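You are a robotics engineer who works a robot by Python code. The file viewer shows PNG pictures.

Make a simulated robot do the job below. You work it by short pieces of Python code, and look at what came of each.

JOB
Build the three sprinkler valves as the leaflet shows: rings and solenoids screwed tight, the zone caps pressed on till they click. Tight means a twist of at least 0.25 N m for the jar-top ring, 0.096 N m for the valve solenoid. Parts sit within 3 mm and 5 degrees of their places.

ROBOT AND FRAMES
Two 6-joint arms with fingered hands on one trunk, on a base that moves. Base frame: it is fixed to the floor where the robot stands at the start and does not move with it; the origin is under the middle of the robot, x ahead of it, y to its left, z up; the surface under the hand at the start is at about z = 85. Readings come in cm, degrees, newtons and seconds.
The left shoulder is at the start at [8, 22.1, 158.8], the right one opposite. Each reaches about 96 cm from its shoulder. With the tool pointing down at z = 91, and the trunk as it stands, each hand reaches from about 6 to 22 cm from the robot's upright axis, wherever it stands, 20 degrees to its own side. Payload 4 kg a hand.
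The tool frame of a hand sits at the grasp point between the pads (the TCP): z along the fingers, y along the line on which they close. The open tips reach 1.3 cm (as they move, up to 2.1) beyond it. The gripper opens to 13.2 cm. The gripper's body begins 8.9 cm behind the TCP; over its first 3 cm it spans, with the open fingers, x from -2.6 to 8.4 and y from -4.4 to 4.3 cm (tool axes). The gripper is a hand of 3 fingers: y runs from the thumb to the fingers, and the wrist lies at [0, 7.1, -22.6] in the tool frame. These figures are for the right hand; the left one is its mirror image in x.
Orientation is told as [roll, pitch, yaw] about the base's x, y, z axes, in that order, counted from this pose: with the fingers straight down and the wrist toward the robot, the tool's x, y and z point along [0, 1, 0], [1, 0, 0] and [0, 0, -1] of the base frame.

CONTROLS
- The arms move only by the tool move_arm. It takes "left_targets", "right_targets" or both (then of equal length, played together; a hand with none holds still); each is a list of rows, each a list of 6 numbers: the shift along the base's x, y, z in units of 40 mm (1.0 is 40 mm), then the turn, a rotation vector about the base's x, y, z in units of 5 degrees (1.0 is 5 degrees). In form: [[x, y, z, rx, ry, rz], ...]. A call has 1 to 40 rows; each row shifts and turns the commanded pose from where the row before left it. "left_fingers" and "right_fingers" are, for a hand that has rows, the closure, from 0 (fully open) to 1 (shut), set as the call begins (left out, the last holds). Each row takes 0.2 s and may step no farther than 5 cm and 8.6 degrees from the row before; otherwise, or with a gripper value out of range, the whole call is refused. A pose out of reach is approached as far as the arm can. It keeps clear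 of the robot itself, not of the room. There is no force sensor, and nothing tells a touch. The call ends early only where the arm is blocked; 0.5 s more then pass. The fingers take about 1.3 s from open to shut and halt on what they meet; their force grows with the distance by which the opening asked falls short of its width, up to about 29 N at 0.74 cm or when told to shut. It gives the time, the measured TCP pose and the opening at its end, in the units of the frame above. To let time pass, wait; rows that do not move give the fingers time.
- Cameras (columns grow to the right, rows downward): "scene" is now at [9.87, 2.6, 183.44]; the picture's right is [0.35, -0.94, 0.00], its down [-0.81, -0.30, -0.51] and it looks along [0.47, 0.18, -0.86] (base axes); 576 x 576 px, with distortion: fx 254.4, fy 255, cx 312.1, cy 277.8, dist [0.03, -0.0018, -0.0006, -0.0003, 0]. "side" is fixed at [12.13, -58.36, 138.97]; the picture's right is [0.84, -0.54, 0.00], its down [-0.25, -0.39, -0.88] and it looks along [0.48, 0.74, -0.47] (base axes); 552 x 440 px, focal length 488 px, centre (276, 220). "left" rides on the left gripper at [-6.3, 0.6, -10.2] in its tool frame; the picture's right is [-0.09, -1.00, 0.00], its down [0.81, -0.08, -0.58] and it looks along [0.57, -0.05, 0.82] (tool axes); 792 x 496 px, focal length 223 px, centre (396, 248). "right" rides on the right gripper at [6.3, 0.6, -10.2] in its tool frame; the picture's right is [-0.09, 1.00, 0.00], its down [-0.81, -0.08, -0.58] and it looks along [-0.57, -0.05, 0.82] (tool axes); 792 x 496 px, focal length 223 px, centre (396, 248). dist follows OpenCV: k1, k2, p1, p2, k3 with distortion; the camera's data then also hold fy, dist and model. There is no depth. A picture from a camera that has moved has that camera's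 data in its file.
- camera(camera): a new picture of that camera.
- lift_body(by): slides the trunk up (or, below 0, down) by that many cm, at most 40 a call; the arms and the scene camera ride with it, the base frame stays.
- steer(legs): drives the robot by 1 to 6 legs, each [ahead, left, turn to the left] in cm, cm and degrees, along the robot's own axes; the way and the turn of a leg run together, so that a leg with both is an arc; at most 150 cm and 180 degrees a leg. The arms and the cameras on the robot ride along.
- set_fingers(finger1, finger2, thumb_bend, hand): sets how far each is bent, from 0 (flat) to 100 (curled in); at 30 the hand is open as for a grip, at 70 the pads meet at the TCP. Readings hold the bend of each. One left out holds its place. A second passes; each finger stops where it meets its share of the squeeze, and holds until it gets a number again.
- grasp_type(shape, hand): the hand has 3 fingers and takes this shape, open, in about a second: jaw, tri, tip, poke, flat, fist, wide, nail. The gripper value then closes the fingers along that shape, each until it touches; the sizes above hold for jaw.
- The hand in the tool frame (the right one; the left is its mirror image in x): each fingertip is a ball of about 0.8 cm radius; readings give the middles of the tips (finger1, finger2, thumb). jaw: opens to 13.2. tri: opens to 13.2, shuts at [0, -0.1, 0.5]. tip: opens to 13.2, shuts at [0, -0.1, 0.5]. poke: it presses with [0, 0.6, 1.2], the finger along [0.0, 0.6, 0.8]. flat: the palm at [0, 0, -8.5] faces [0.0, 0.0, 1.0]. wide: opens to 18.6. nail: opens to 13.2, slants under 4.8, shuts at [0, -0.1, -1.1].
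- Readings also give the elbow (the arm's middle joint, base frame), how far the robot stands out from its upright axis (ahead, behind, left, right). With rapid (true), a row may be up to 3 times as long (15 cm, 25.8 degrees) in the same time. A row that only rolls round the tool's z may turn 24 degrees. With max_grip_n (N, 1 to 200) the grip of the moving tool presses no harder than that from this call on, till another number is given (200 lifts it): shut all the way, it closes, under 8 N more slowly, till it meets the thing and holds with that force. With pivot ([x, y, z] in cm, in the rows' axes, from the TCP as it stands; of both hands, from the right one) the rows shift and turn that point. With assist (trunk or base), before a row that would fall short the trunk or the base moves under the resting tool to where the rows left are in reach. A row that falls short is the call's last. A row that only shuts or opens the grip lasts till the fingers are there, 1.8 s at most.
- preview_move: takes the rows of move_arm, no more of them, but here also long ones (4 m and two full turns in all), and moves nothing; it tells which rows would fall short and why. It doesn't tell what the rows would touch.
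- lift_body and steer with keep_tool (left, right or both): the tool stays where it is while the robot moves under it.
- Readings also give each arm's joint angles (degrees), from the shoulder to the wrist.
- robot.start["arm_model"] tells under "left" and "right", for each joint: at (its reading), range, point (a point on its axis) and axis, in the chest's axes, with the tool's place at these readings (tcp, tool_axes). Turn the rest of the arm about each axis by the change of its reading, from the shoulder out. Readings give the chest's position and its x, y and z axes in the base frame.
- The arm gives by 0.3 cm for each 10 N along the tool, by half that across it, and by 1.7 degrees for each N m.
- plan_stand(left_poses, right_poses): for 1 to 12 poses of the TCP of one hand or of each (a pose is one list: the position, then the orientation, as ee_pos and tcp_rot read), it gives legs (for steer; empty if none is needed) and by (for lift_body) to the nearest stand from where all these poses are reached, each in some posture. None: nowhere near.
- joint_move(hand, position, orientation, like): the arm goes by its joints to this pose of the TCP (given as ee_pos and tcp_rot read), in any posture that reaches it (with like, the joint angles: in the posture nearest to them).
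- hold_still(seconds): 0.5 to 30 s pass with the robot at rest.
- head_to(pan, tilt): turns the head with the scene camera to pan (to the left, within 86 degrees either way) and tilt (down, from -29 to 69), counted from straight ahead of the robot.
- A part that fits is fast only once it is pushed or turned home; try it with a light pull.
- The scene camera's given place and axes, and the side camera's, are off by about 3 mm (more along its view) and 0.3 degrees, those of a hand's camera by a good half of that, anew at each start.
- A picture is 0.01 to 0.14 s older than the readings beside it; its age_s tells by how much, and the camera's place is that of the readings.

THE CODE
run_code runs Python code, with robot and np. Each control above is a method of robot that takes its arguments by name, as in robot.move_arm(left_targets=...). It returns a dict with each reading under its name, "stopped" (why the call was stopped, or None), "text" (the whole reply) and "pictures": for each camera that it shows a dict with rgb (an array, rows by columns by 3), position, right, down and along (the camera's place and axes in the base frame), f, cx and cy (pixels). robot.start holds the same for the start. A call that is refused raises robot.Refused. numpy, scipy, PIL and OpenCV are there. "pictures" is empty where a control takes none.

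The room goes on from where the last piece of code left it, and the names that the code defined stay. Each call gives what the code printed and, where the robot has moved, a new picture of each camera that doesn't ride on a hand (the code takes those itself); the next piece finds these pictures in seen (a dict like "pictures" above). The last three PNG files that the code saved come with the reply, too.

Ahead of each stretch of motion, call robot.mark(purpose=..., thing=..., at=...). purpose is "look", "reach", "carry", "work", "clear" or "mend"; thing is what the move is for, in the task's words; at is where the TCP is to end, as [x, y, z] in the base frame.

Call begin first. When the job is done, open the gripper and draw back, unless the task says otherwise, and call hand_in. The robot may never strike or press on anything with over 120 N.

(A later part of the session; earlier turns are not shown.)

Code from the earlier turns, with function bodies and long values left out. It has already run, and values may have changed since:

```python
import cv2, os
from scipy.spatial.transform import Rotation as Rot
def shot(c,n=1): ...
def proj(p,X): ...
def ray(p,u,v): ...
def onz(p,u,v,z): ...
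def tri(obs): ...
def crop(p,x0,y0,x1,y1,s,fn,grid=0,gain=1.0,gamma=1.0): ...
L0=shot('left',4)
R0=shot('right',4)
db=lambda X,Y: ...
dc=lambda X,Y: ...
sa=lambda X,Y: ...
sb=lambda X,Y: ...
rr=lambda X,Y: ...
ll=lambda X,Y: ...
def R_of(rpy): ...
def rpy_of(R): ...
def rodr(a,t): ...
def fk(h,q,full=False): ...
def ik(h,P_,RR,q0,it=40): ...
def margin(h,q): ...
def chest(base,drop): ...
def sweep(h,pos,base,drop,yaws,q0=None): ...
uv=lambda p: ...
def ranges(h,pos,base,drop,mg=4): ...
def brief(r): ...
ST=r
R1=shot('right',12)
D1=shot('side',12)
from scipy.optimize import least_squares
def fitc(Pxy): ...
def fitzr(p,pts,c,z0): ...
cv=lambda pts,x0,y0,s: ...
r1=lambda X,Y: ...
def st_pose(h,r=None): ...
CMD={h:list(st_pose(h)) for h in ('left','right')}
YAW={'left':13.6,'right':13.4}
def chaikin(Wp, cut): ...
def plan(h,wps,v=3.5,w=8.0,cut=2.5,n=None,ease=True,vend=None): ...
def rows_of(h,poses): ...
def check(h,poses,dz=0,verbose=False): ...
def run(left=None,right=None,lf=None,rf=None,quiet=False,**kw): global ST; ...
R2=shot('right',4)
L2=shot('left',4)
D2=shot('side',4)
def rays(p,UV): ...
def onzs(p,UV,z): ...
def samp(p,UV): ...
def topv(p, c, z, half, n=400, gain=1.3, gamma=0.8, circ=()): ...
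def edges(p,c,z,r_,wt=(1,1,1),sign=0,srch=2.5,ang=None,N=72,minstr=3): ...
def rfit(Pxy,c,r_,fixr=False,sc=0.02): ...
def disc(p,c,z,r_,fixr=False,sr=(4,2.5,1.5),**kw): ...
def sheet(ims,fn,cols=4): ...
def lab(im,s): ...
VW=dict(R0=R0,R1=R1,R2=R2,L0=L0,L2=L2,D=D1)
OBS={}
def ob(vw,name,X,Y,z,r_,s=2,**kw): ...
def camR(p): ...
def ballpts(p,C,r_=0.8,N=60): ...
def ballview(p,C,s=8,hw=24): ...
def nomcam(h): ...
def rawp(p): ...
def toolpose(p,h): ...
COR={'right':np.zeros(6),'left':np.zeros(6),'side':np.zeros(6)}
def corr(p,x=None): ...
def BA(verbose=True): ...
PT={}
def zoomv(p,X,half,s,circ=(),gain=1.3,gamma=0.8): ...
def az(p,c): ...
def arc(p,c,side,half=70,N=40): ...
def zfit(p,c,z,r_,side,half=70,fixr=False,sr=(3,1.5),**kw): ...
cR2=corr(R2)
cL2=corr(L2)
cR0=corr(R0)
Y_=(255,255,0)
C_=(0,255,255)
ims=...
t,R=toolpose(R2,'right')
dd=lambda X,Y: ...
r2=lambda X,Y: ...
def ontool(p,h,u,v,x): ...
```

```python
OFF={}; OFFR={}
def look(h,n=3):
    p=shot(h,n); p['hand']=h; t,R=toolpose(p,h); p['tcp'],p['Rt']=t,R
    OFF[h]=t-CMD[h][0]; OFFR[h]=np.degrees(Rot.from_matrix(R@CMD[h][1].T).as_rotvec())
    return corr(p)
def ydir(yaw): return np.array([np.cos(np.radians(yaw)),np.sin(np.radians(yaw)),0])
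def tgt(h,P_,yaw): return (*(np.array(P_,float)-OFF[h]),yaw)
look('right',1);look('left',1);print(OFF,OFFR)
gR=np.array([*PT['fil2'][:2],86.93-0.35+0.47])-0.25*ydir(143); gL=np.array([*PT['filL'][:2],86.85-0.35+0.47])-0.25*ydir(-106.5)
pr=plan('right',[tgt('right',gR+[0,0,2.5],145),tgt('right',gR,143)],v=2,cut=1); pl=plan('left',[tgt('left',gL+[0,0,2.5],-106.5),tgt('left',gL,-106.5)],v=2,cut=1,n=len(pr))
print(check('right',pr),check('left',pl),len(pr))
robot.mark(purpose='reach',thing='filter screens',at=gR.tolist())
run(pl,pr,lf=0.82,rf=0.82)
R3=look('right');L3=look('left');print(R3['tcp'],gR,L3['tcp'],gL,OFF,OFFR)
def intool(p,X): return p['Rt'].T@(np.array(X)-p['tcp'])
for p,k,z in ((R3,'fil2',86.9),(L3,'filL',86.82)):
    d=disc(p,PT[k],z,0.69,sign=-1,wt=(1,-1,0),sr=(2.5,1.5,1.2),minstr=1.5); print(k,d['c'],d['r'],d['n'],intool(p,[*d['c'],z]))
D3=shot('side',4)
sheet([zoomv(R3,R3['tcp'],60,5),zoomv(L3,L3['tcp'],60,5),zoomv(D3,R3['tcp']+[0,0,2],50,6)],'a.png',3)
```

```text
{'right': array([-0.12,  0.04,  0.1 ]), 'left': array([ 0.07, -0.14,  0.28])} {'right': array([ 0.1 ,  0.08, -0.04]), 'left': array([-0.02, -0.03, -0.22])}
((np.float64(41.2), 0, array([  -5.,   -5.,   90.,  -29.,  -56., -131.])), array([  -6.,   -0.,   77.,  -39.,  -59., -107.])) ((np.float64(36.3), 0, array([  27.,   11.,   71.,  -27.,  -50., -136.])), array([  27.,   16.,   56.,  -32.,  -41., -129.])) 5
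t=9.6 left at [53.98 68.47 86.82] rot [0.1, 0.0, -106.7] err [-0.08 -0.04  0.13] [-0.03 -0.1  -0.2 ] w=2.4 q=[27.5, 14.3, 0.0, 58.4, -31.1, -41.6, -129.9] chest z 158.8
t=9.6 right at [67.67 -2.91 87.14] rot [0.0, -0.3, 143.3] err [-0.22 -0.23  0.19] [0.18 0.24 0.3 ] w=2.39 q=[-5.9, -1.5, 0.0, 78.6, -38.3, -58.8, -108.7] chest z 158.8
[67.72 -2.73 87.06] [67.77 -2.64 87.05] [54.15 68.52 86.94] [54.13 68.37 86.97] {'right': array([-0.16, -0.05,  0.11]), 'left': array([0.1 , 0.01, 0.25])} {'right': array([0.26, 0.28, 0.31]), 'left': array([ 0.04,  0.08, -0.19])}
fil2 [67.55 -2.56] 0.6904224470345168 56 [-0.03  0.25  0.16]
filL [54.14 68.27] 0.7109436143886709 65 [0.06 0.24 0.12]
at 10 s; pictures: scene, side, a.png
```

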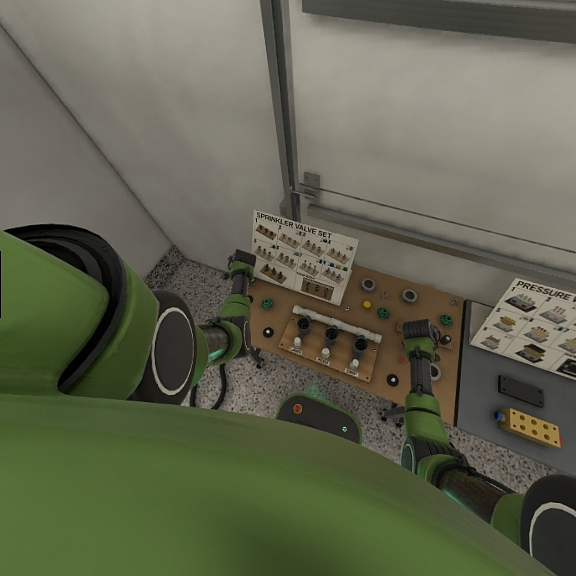

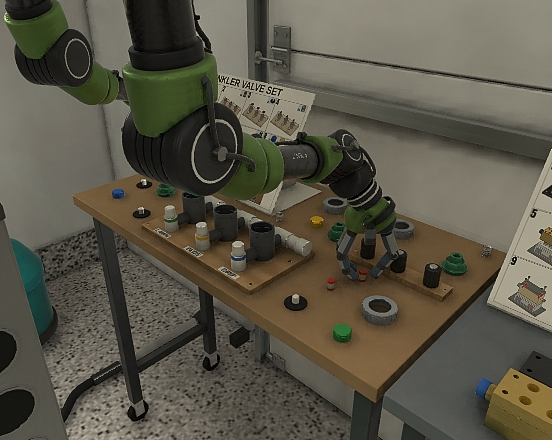

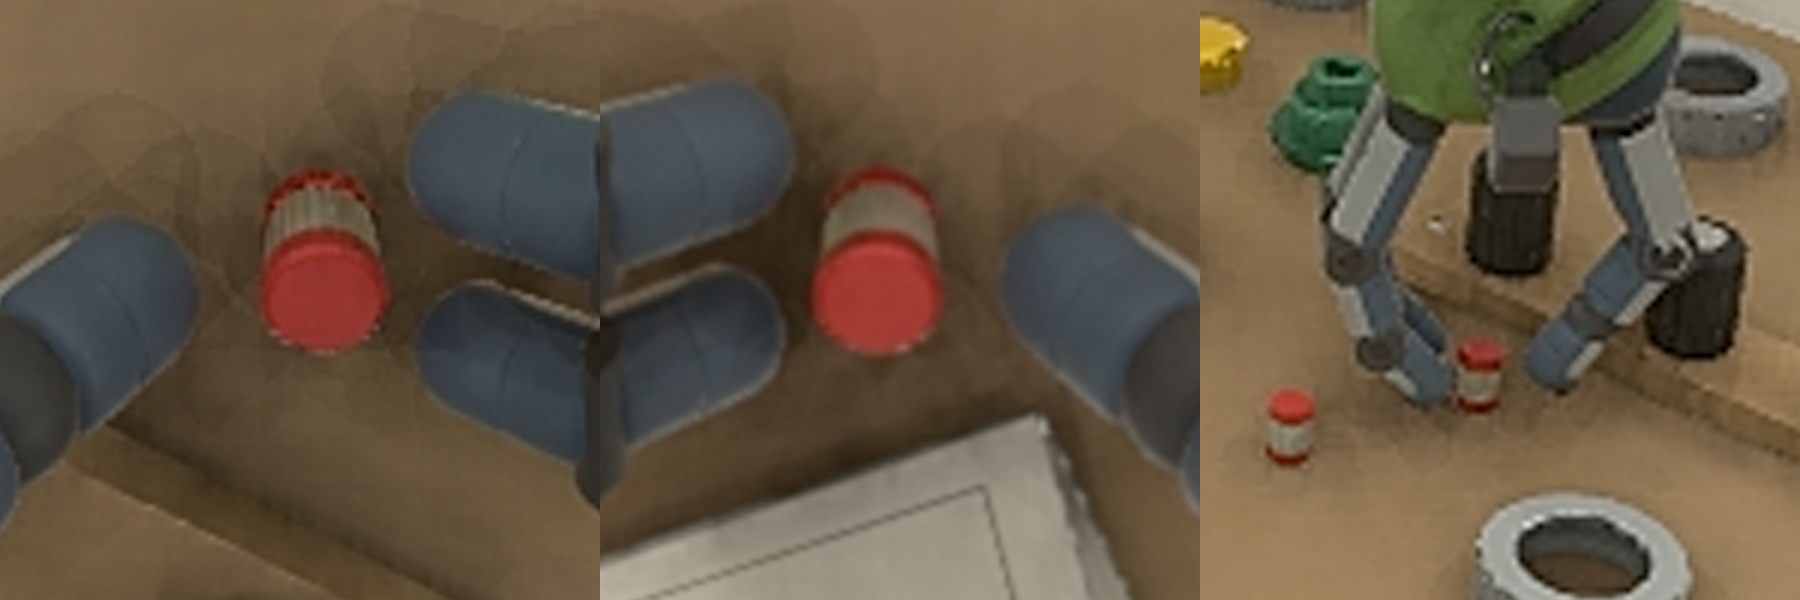

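```python
def still(h,n=1):
    p,R=CMD[h]; e=rpy_of(R); return [np.array([*p,YAW[h],e[0],e[1]])]*n
robot.mark(purpose='reach',thing='filter screens',at=gR.tolist())
run(still('left'),still('right'),lf=1,rf=1,max_grip_n=6)
print(ST['left_fingertips'],ST['right_fingertips'],ST['left_bend'],ST['right_bend'])
R4=look('right');L4=look('left')
for p,k,z in ((R4,'fil2',86.9),(L4,'filL',86.82)):
    d=disc(p,PT[k],z,0.69,sign=-1,wt=(1,-1,0),sr=(2.5,1.5,1.2),minstr=1.5); print(k,d['c'],d['r'],d['n'],intool(p,[*d['c'],z]))
D3=shot('side',4)
sheet([zoomv(R4,R4['tcp'],60,5),zoomv(L4,L4['tcp'],60,5),zoomv(D3,R4['tcp']+[0,0,1],30,10)],'a.png',3)
```

```text
t=11.0 left at [53.98 68.48 86.81] rot [0.1, 0.0, -106.7] err [-0.08 -0.03  0.12] [-0.03 -0.1  -0.2 ] w=0.39 q=[27.5, 14.2, 0.0, 58.5, -31.1, -41.6, -129.9] chest z 158.8
t=11.0 right at [67.68 -2.68 87.11] rot [0.1, -0.5, 143.3] err [-0.21 -0.    0.16] [0.22 0.46 0.3 ] w=0.58 q=[-6.0, -1.5, 0.0, 78.5, -38.4, -58.7, -108.6] chest z 158.8
[[-1.18, 0.81, 0.54], [1.25, 0.75, 0.51], [0.0, -0.82, 0.32]] [[1.19, 0.92, 0.39], [-1.21, 0.91, 0.55], [-0.01, -0.98, 0.36]] [70.0, 70.0, 69.0] [70.0, 69.0, 68.0]
fil2 [67.42 -2.49] 0.6746230348230504 62 [-0.05  0.4   0.13]
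filL [53.97 67.98] 0.6962903501410685 31 [-0.02  0.59  0.11]
at 11 s; pictures: scene, side, a.png
```

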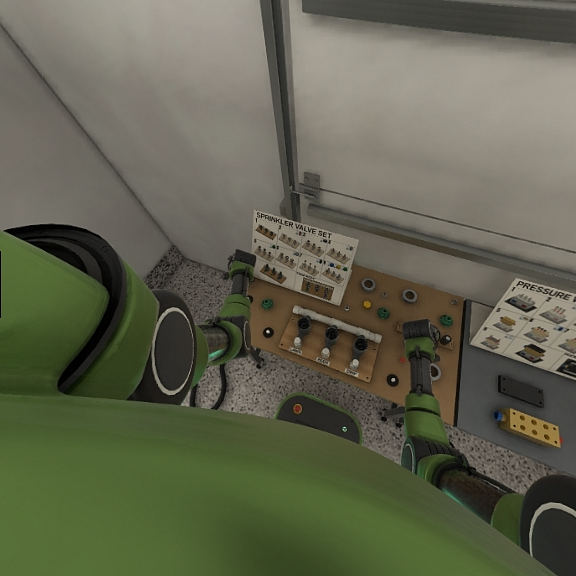

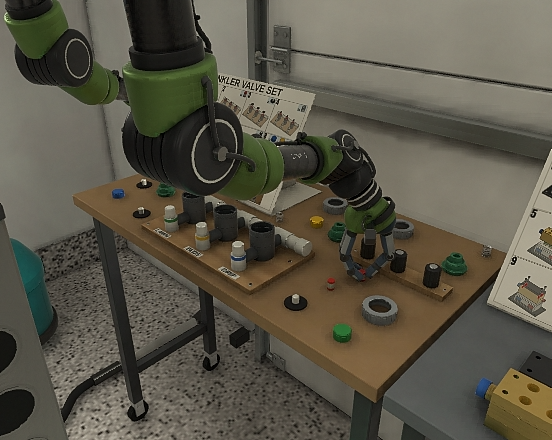

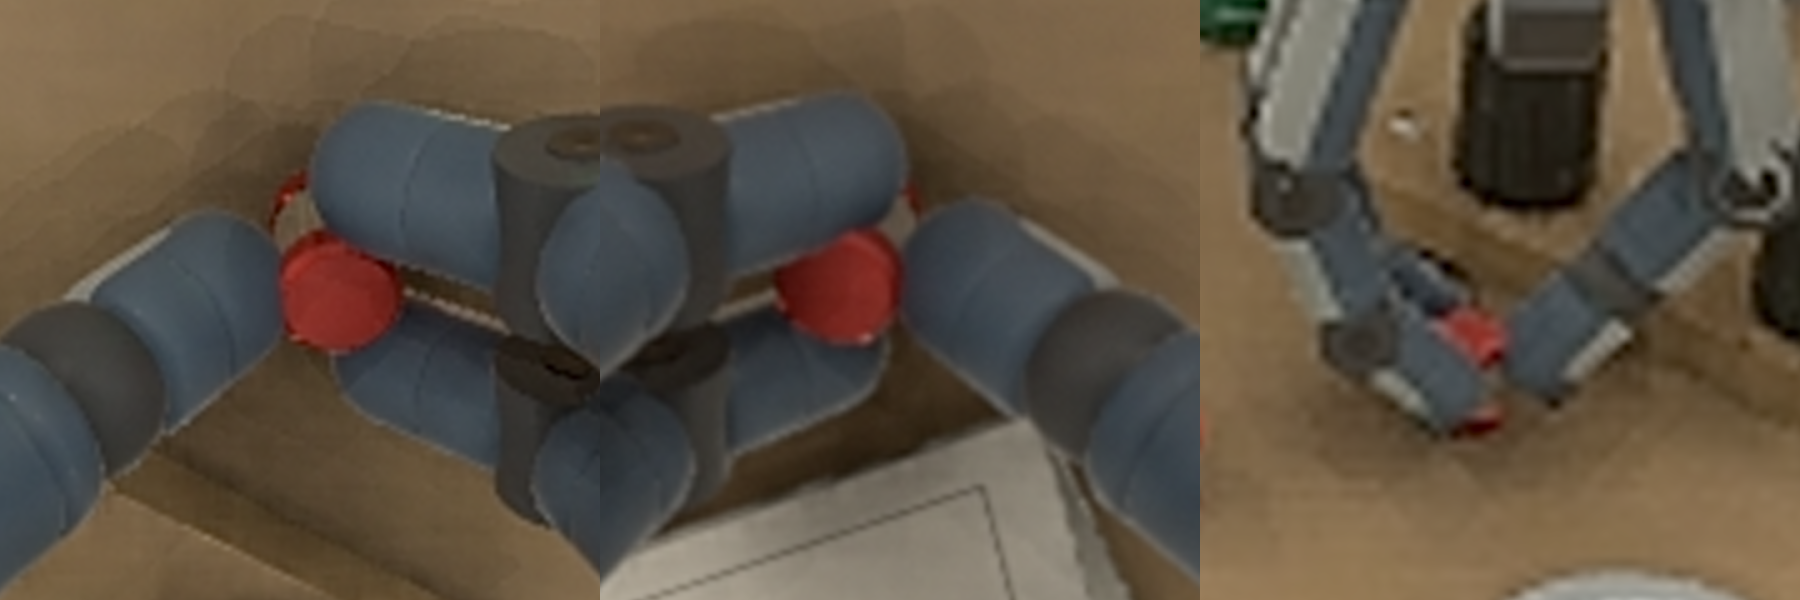

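```python
IM=[]
def ob2(vw,name,z,r_,X=None,sig=0.25,**kw):
    p=corr(VW[vw]); d=disc(p,PT[name] if X is None else X,z,r_,**kw)
    if d is None: print(vw,name,'fail'); return
    d['sig']=sig; OBS[vw,name]=d; print(vw,name,d['c'],round(d['r'],3),d['n'],round(d['rms'],3))
    IM.append(lab(zoomv(p,np.array([*d['c'],z]),int(130/ (s_:=max(1,int(50/(r_*p['f']/((np.array([*d['c'],z])-p['position'])@p['along'])))))),s_,[(d['c'],z,d['r'],C_)])[:240,:240].copy(),vw+' '+name))
VW['D']=D1
cD=corr(D1)
for k,(X,Y) in dict(sol1=(653,414),sol2=(839,492),sol3=(1042,577)).items(): ob2('D',k,90.1,0.7,X=onz(cD,260+X/6,170+Y/6,90.1),sign=-1,sr=(1.5,1.2))
def pob(vw,name,u,v,z,sig=0.4): OBS[vw,name]=dict(px=np.array([u,v]),c=onz(corr(VW[vw]),u,v,z)[:2],z=z,sig=sig)
for k,o in dict(diaR=dc(213,757),fil1=dc(426,660),fil2=dc(617,608),bonR=dc(1178,512),bonL=db(571,190),diaL2=db(442,180),filL=db(535,104),scrFR=db(1083,803),scrBR=db(1320,666)).items(): pob('D',k,o[1],o[2],PT[k][2] if k in PT else 86.3,0.5)
pob('R1','scrFR',229/2,383/2,86.3,0.6);pob('R1','scrBR',429/2,365/2,86.3,0.6);pob('R2','scrFR',1329/2,398/2,86.3,0.6)
for k,(X,Y) in dict(risR=(1392,603),risM=(1379,725),risL=(1368,802)).items(): ob2('R2',k,91.5,1.1,X=onz(cR2,X/2,Y/2,91.5),sig=0.6,sign=-1,sr=(2,1.5))
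for k,o in dict(risL=db(600,347),risM=db(788,447),risR=db(1007,565)).items(): pob('D',k,o[1],o[2],91.5,0.5)
BA()
cD=corr(D1);cR1=corr(R1);cR2=corr(R2)
rim=cv([(160,290),(185,220),(260,197),(420,620),(290,510),(200,400),(560,700),(680,728)],0,60,7)
ims=[]
for z in (92.2,92.5,92.8):
    c,r_,e=fitc(onzs(cR1,rim,z)); print(z,c,r_,onz(cD,*db(1153,463)[1:],z))
c=np.array([55.1,13.9])
sheet([zoomv(cR1,np.array([*c,91.5]),70,5,gain=2,gamma=0.55),zoomv(cD,np.array([*c,91.5]),25,14,gain=2,gamma=0.55)],'a.png',2)
```

```text
D sol1 [73.1   2.52] 0.691 61 0.025
D sol2 [74.68 -4.31] 0.716 58 0.024
D sol3 [ 76.35 -11.09] 0.685 50 0.019
R2 risR [49.23 12.18] 1.143 51 0.028
R2 risM [46.75 22.72] 1.183 43 0.032
R2 risL [44.4  33.35] 1.192 31 0.035
right [-0.116, -0.139, 0.029, 0.132, 0.167, 0.015] sd [0.03 0.03 0.16 0.09 0.07 0.06]
left [-0.091, 0.108, -0.093, 0.022, -0.045, -0.02] sd [0.1  0.09 0.19 0.16 0.16 0.16]
side [-0.031, 0.13, 0.207, -0.127, 0.119, -0.125] sd [0.21 0.25 0.18 0.15 0.11 0.1 ]
bonL [50.56 54.29 88.34] [0.04 0.08 0.2 ] {'L0': [-0.0, 0.1], 'L2': [-0.1, 0.1], 'D': [-0.1, 0.4]}
bonR [85.   -9.57 88.3 ] [0.14 0.04 0.2 ] {'R0': [-0.2, -0.0], 'R2': [-0.2, 0.3], 'D': [-0.2, 0.6]}
diaL2 [47.63 62.5  86.71] [0.06 0.04 0.23] {'L0': [-0.1, -0.1], 'L2': [0.0, -0.1], 'D': [0.4, -0.3]}
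diaR [52.77 -1.61 86.57] [0.05 0.03 0.18] {'R0': [0.0, -0.2], 'R2': [0.0, -0.1], 'D': [0.3, 0.1]}
fil1 [60.81 -1.45 86.85] [0.03 0.03 0.19] {'R0': [0.1, -0.0], 'R2': [0.1, 0.1], 'D': [0.3, 0.3]}
fil2 [67.58 -2.48 86.88] [0.03 0.03 0.18] {'R0': [0.1, 0.2], 'R1': [0.1, 0.0], 'R2': [0.2, 0.3], 'D': [0.1, 0.4]}
filL [54.04 68.11 86.96] [0.07 0.1  0.26] {'L0': [0.1, 0.0], 'L2': [-0.0, 0.1], 'D': [0.0, 0.1]}
risL [44.05 33.9  91.36] [0.09 0.18 0.18] {'R2': [0.0, -0.2], 'D': [0.0, -0.3]}
risM [46.48 23.13 91.38] [0.08 0.14 0.18] {'R2': [-0.0, 0.1], 'D': [0.0, 0.2]}
risR [49.02 12.41 91.38] [0.08 0.1  0.18] {'R2': [-0.0, -0.0], 'D': [-0.0, -0.1]}
scrBR [58.56  8.76 86.29] [0.07 0.07 0.19] {'D': [-0.0, -0.0], 'R1': [0.0, 0.0]}
scrFR [48.03  6.25 86.22] [0.06 0.05 0.17] {'D': [-0.3, 0.4], 'R1': [1.0, 0.1], 'R2': [0.6, 0.7]}
sol1 [72.93  2.14 90.04] [0.02 0.03 0.17] {'R1': [0.0, -0.0], 'R2': [-0.0, -0.1], 'D': [-0.1, -0.2]}
sol2 [74.55 -4.64 90.05] [0.03 0.02 0.17] {'R0': [-0.1, 0.0], 'R1': [-0.0, -0.2], 'R2': [-0.1, 0.1], 'D': [0.0, -0.2]}
sol3 [ 76.16 -11.43  90.05] [0.04 0.02 0.17] {'R0': [0.0, -0.1], 'R1': [-0.1, -0.1], 'R2': [-0.0, -0.0], 'D': [-0.0, 0.0]}
92.2 [54.91 13.88] 2.2149386591441202 [55.59 14.34 92.2 ]
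92.5 [55.28 13.97] 2.1747918706265756 [55.31 13.87 92.5 ]
92.8 [55.66 14.06] 2.13464508210966 [55.03 13.41 92.8 ]
at 11 s; pictures: a.png
```

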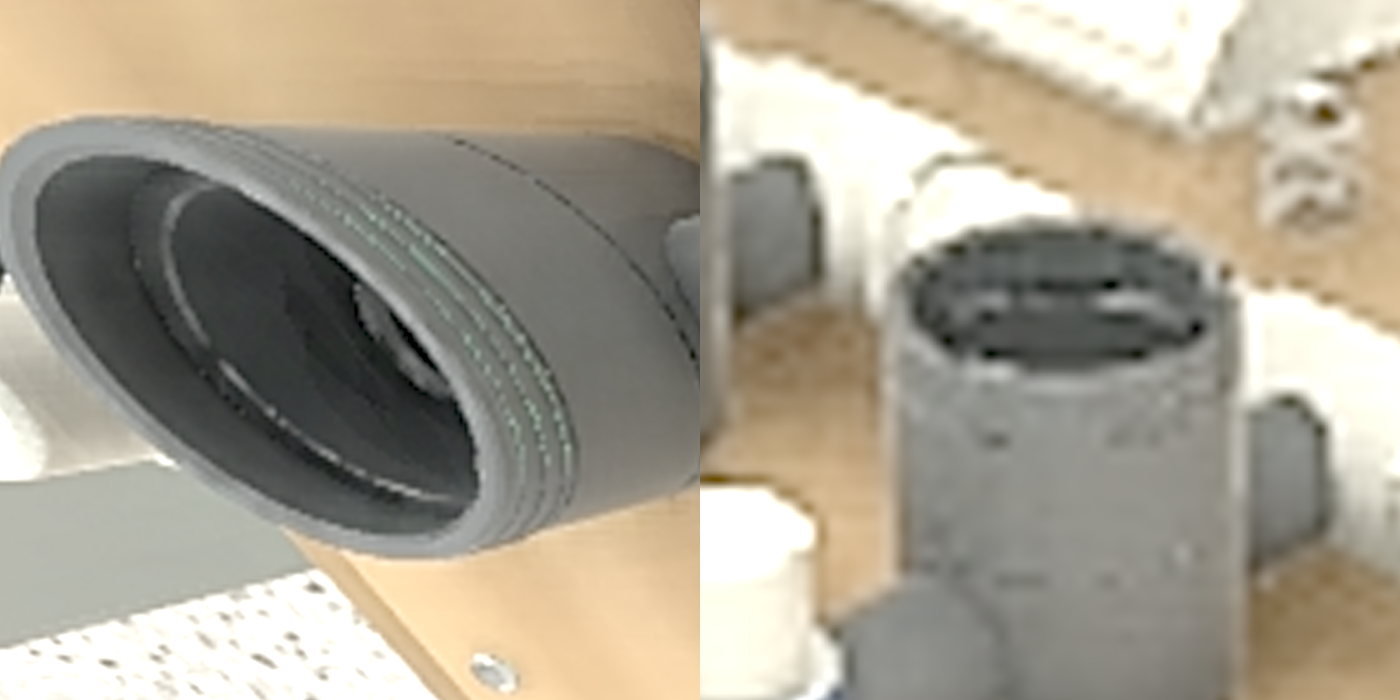

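```python
def fingers(h,**k):
    global ST
    r=robot.set_fingers(hand=h,**k); ST=r
    print(f"t={r['time_s']} {h} bend {r[h+'_bend']} tips {r[h+'_fingertips']} w={r[h+'_gripper_width']} stopped={r['stopped']}"); return r
def filpos(p,X,z):
    d=disc(p,X,z,0.69,sign=-1,wt=(1,-1,0),sr=(4,2,1.2),minstr=1.5); print('filter',d['c'],round(d['r'],3),d['n'],'in tool',intool(p,[*d['c'],z])); return d
robot.mark(purpose='mend',thing='filter screen (re-grip upright)',at=gR.tolist())
fingers('right',thumb_bend=64)
R5=look('right'); d=filpos(R5,[67.45,-2.5],86.88)
sheet([zoomv(corr(R3),R4['tcp'],40,7),zoomv(corr(R4),R4['tcp'],40,7),zoomv(R5,R4['tcp'],40,7)],'a.png',3)
```

```text
t=12.1 right bend [69.0, 69.0, 64.0] tips [[1.21, 0.97, 0.49], [-1.21, 0.91, 0.55], [0.09, -1.73, 0.37]] w=1.44 stopped=None
filter [67.66 -2.77] 0.686 55 in tool [0.02 0.04 0.16]
at 12 s; pictures: scene, side, a.png
```

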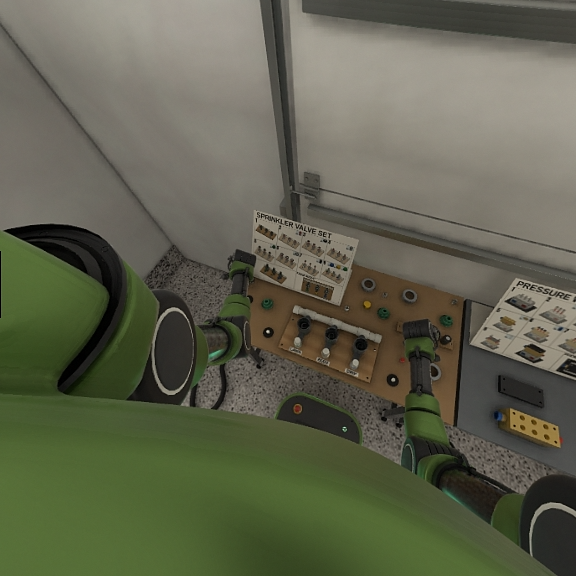

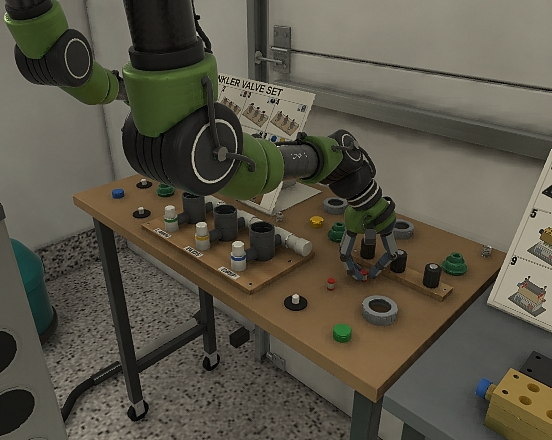

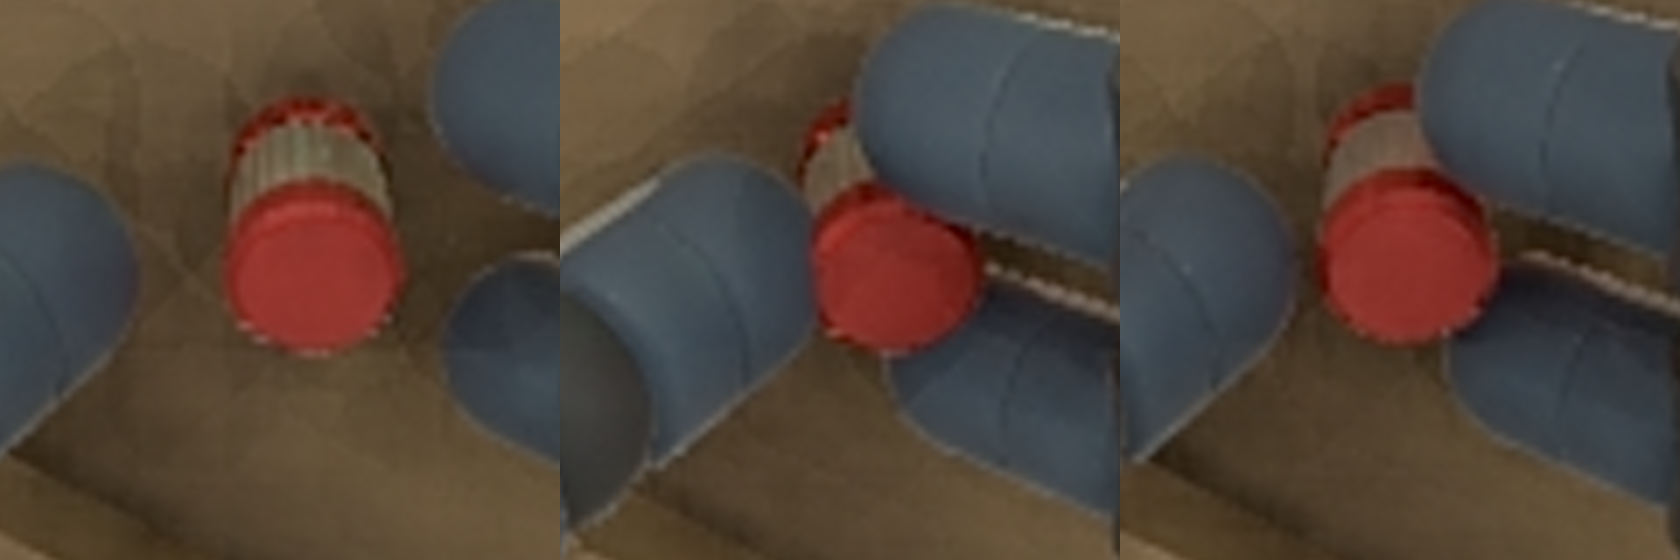

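```python
robot.mark(purpose='mend',thing='filter screens (lighter grip)',at=gR.tolist())
run(still('left'),still('right'),lf=1,rf=1,max_grip_n=2)
print(ST['left_fingertips'],ST['right_fingertips'],ST['left_bend'],ST['right_bend'])
R6=look('right');L6=look('left')
filpos(R6,[67.55,-2.6],86.88); filpos(L6,[54.05,68.1],86.9)
def cylov(p,c,zt,h,r_): return [(c,zt,r_,Y_),(c,zt-h,r_,C_)]
dR=filpos(R6,[67.55,-2.6],86.88); dL=filpos(L6,[54.05,68.1],86.9)
sheet([zoomv(R6,R6['tcp'],30,12,cylov(R6,dR['c'],86.88,1.8,0.68)),zoomv(L6,L6['tcp'],30,12,cylov(L6,dL['c'],86.9,1.8,0.68))],'a.png',2)
```

```text
t=12.9 left at [53.96 68.48 86.82] rot [0.1, 0.0, -106.7] err [-0.1  -0.03  0.13] [-0.03 -0.1  -0.2 ] w=0.22 q=[27.5, 14.2, 0.0, 58.5, -31.1, -41.6, -129.9] chest z 158.8
t=12.9 right at [67.68 -2.68 87.13] rot [0.1, -0.4, 143.3] err [-0.21 -0.    0.18] [0.16 0.38 0.3 ] w=0.69 q=[-6.0, -1.5, 0.0, 78.5, -38.4, -58.7, -108.6] chest z 158.8
[[-1.18, 0.81, 0.54], [1.25, 0.75, 0.51], [0.01, -0.86, 0.47]] [[1.19, 0.74, 0.42], [-1.22, 0.72, 0.53], [-0.02, -1.63, 0.44]] [70.0, 70.0, 69.0] [70.0, 70.0, 65.0]
filter [67.76 -2.83] 0.691 60 in tool [ 0.01 -0.08  0.17]
filter [53.93 67.96] 0.7 56 in tool [-0.03  0.61  0.04]
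filter [67.76 -2.83] 0.691 60 in tool [ 0.01 -0.08  0.17]
filter [53.93 67.96] 0.7 56 in tool [-0.03  0.61  0.04]
at 13 s; pictures: scene, side, a.png
```

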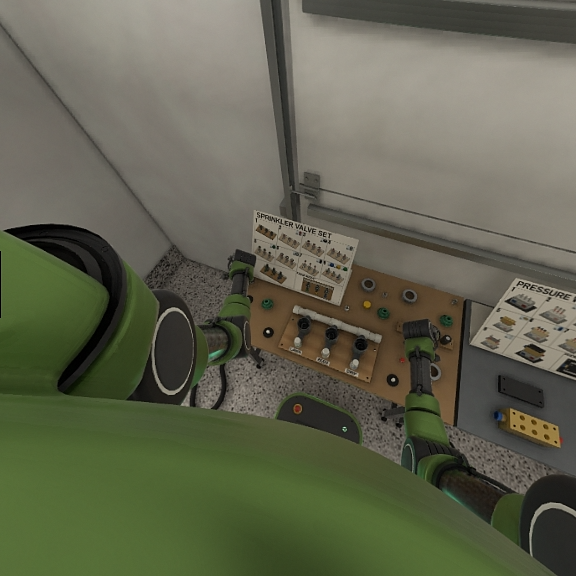

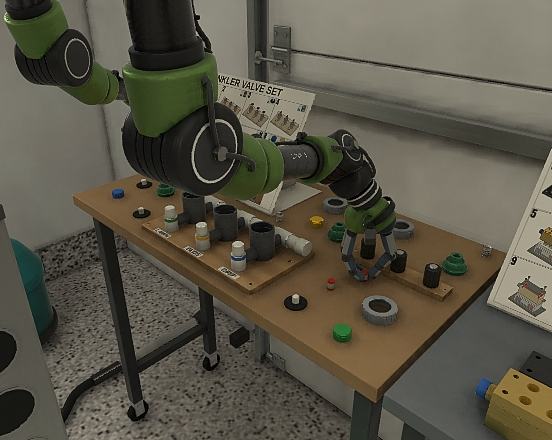

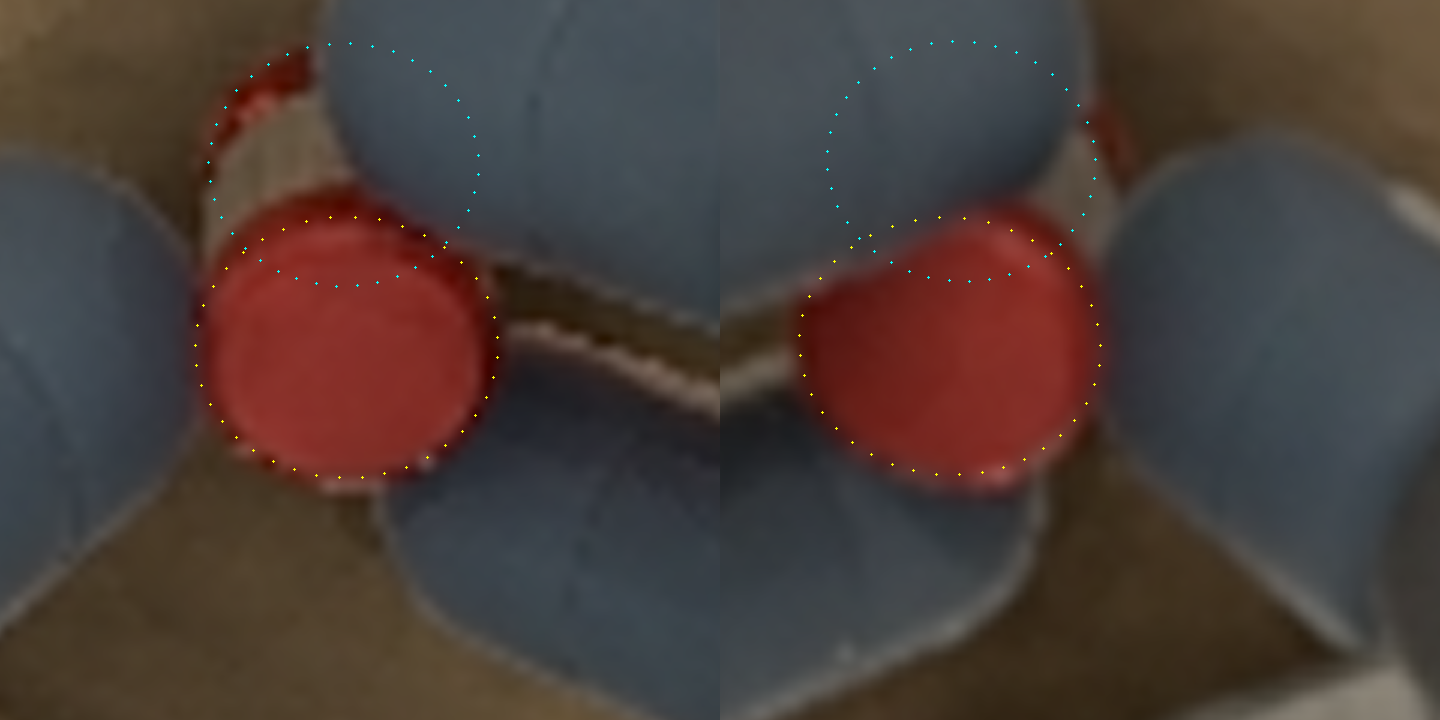

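```python
robot.mark(purpose='mend',thing='filter screen (re-grip upright)',at=gL.tolist())
fingers('left',thumb_bend=64)
L7=look('left'); dL=filpos(L7,[54.15,68.5],86.9); ims=[zoomv(L7,L7['tcp'],30,9,cylov(L7,dL['c'],86.9,1.8,0.68))]
R7=look('right'); dR=filpos(R7,[67.7,-2.8],86.88); ims+=[zoomv(R7,R7['tcp'],30,9,cylov(R7,dR['c'],86.88,1.8,0.68))]
print(ST['right_bend'],ST['right_gripper_width'])
sheet(ims,'a.png',2)
```

```text
t=13.8 left bend [70.0, 70.0, 68.0] tips [[-1.18, 0.81, 0.54], [1.17, 0.88, 0.5], [-0.05, -1.09, 0.44]] w=0.77 stopped=None
filter [53.97 68.04] 0.684 58 in tool [-0.01  0.5   0.04]
filter [67.74 -2.78] 0.675 57 in tool [-0.03 -0.04  0.16]
[71.0, 70.0, 66.0] 0.64
at 14 s; pictures: scene, side, a.png
```

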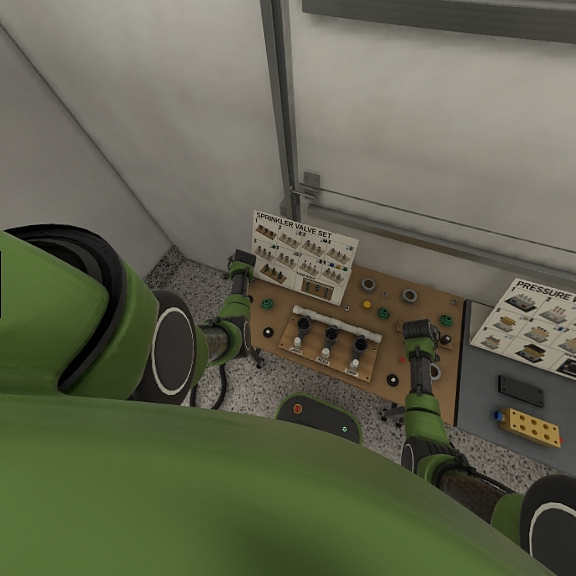

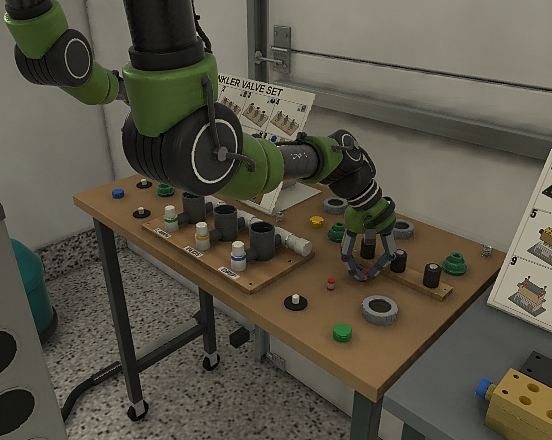

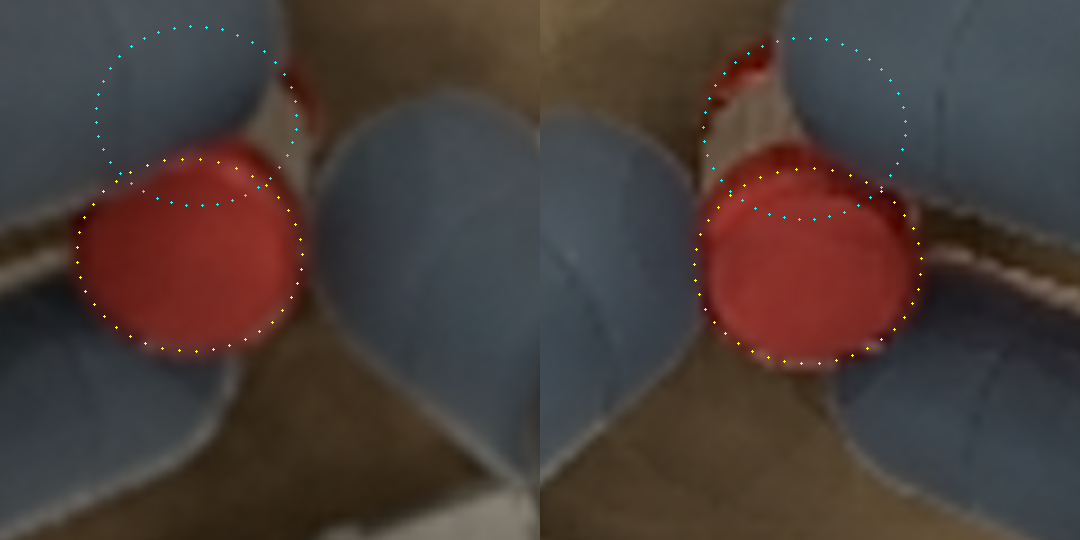

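```python
BODY={'R':np.array([55.3,13.95]),'M':np.array([52.8,24.67]),'L':np.array([50.33,35.39])}
p0=CMD['right'][0]
pr=plan('right',[(p0[0],p0[1],95,145),(61,10,99,170),tgt('right',[*BODY['M'],99],193)],v=3.0,cut=4)
print(check('right',pr),len(pr))
robot.mark(purpose='carry',thing='filter screen',at=[*BODY['M'].tolist(),99])
run(right=pr)
print(ST['left_bend'],ST['left_gripper_width'],ST['right_bend'])
R8=look('right',6); L8=look('left'); D8=shot('side',4); D8['hand']='side'; D8=corr(D8); print(R8['tcp'],OFF,OFFR)
dL=filpos(L8,[54.1,68.4],86.9)
crop(R8,0,0,792,496,2,'r.png',50,1.3,0.8)
sheet([zoomv(R8,R8['tcp']-[0,0,3],70,5,gain=2,gamma=0.6),zoomv(L8,L8['tcp'],35,10,cylov(L8,dL['c'],86.9,1.8,0.68))],'a.png',2)
```

```text
((np.float64(42.9), 9, array([ -34.,   -6.,  103.,  -32.,  -72., -126.])), array([ -49.,   -0.,   97.,  -31.,  -71., -127.])) 15
t=18.0 right at [52.73 24.73 99.12] rot [0.2, -0.5, -166.9] err [-0.26 -0.04  0.21] [-0.31  0.44  0.1 ] w=0.64 q=[-49.3, -0.9, 0.0, 98.2, -31.0, -71.9, -127.2] chest z 158.89
[70.0, 69.0, 68.0] 0.77 [71.0, 70.0, 66.0]
[52.68 24.75 99.1 ] {'right': array([-0.31, -0.02,  0.18]), 'left': array([0.06, 0.05, 0.24])} {'right': array([-0.25,  0.28,  0.06]), 'left': array([ 0.02,  0.07, -0.19])}
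filter [53.97 68.07] 0.686 56 in tool [0.   0.51 0.02]
at 18 s; pictures: scene, side, r.png, a.png
```

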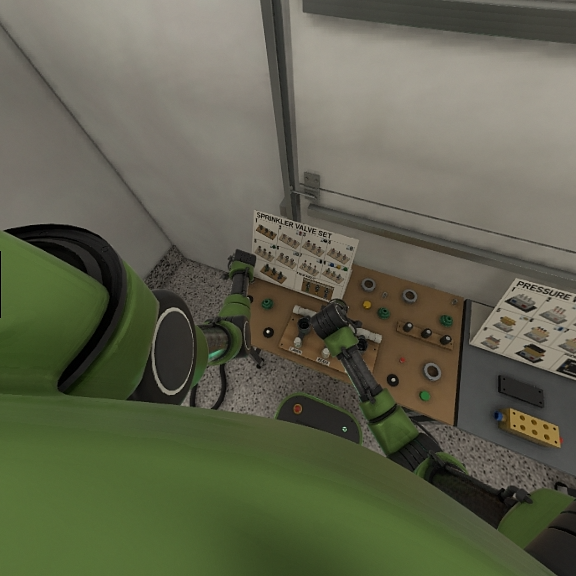

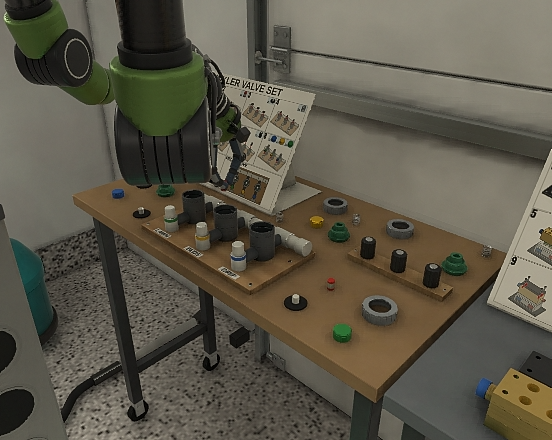

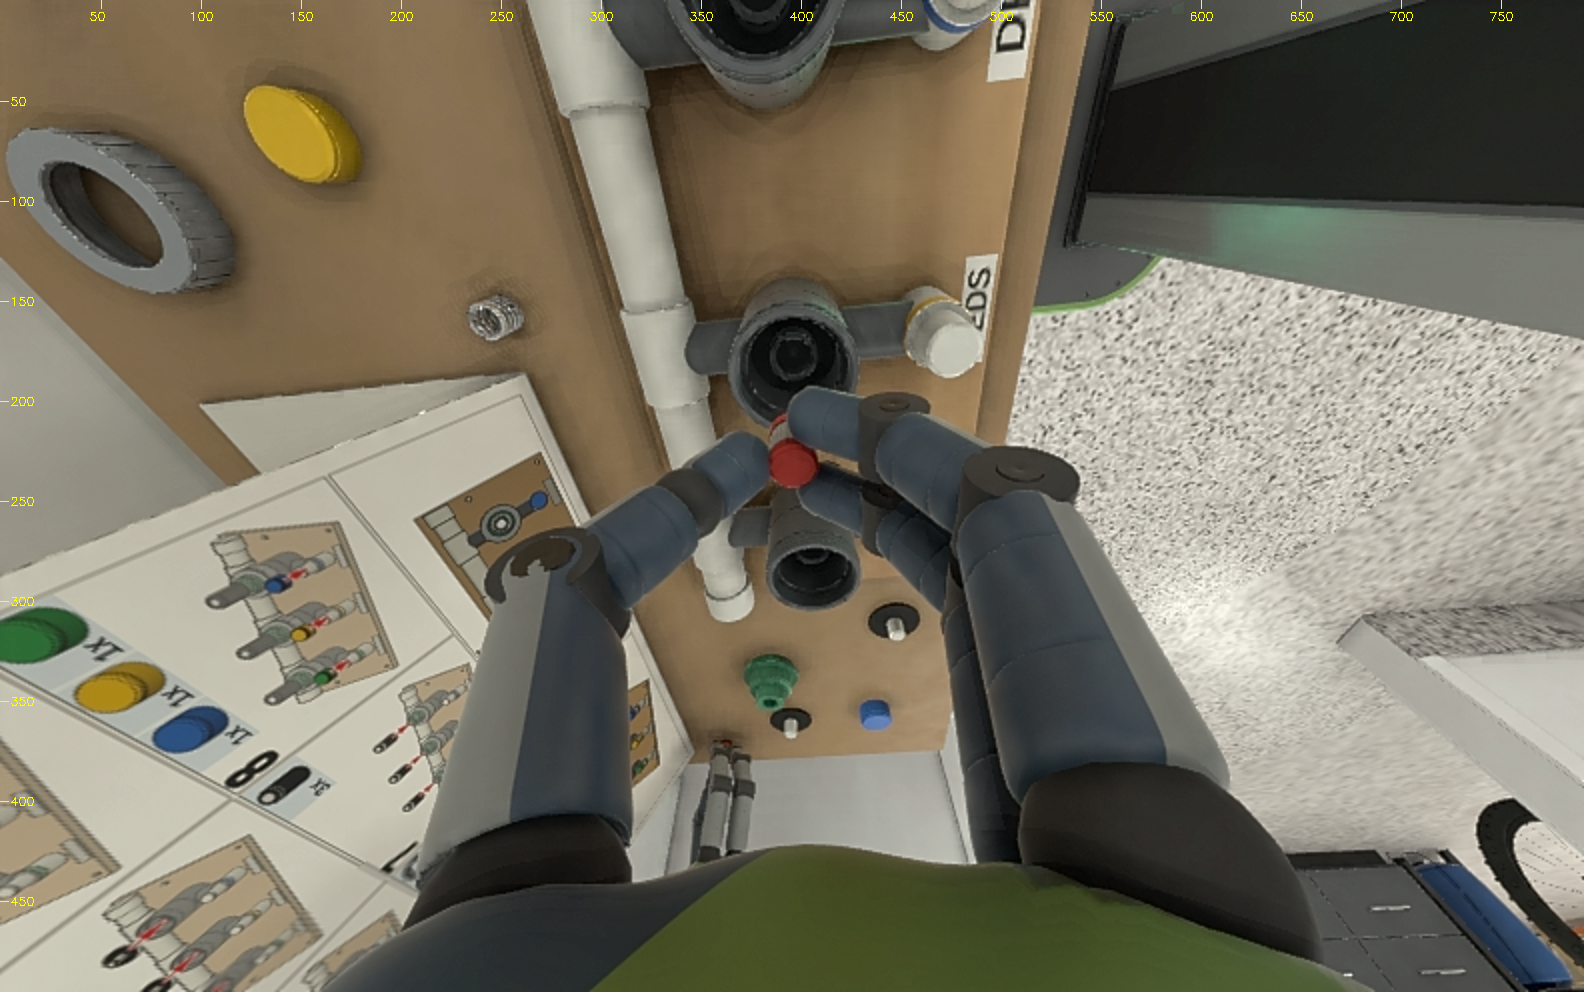

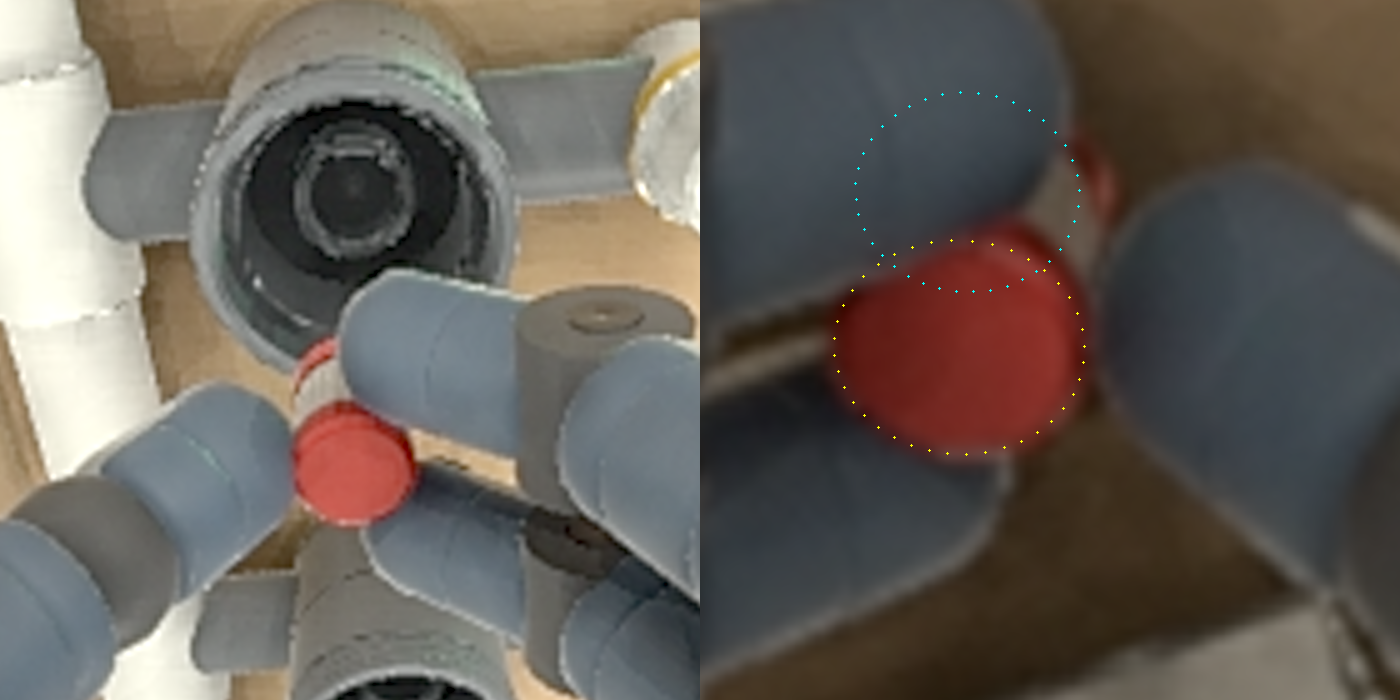

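```python
R8=look('right',20); VW['R8']=R8
cM=BODY['M']
d=disc(R8,cM,92.5,2.55,sign=1,ang=np.r_[arc(R8,cM,'far',180,72)],sr=(3,2)); print('outer',d['c'],d['r'],d['n'],d['rms'])
ims=[topv(R8,cM,92.5,3,700,3,0.55,[(cM,92.5,2.175,Y_),(cM,92.5,2.55,Y_)]),topv(R8,cM,90.5,1.6,700,4,0.55,[(cM,90.5,0.75,Y_)])]
cR1=corr(R1)
ims+=[topv(cR1,BODY['R'],92.5,3,700,2.5,0.55,[(BODY['R'],92.5,2.175,Y_),(BODY['R'],92.5,2.55,Y_)]),topv(R8,BODY['L'],92.5,3,700,3,0.55,[(BODY['L'],92.5,2.175,Y_),(BODY['L'],92.5,2.55,Y_)])]
sheet(ims,'a.png',2)
```

```text
outer [52.86 24.51] 2.4844145494251317 18 0.022912516200409613
at 18 s; pictures: a.png
```

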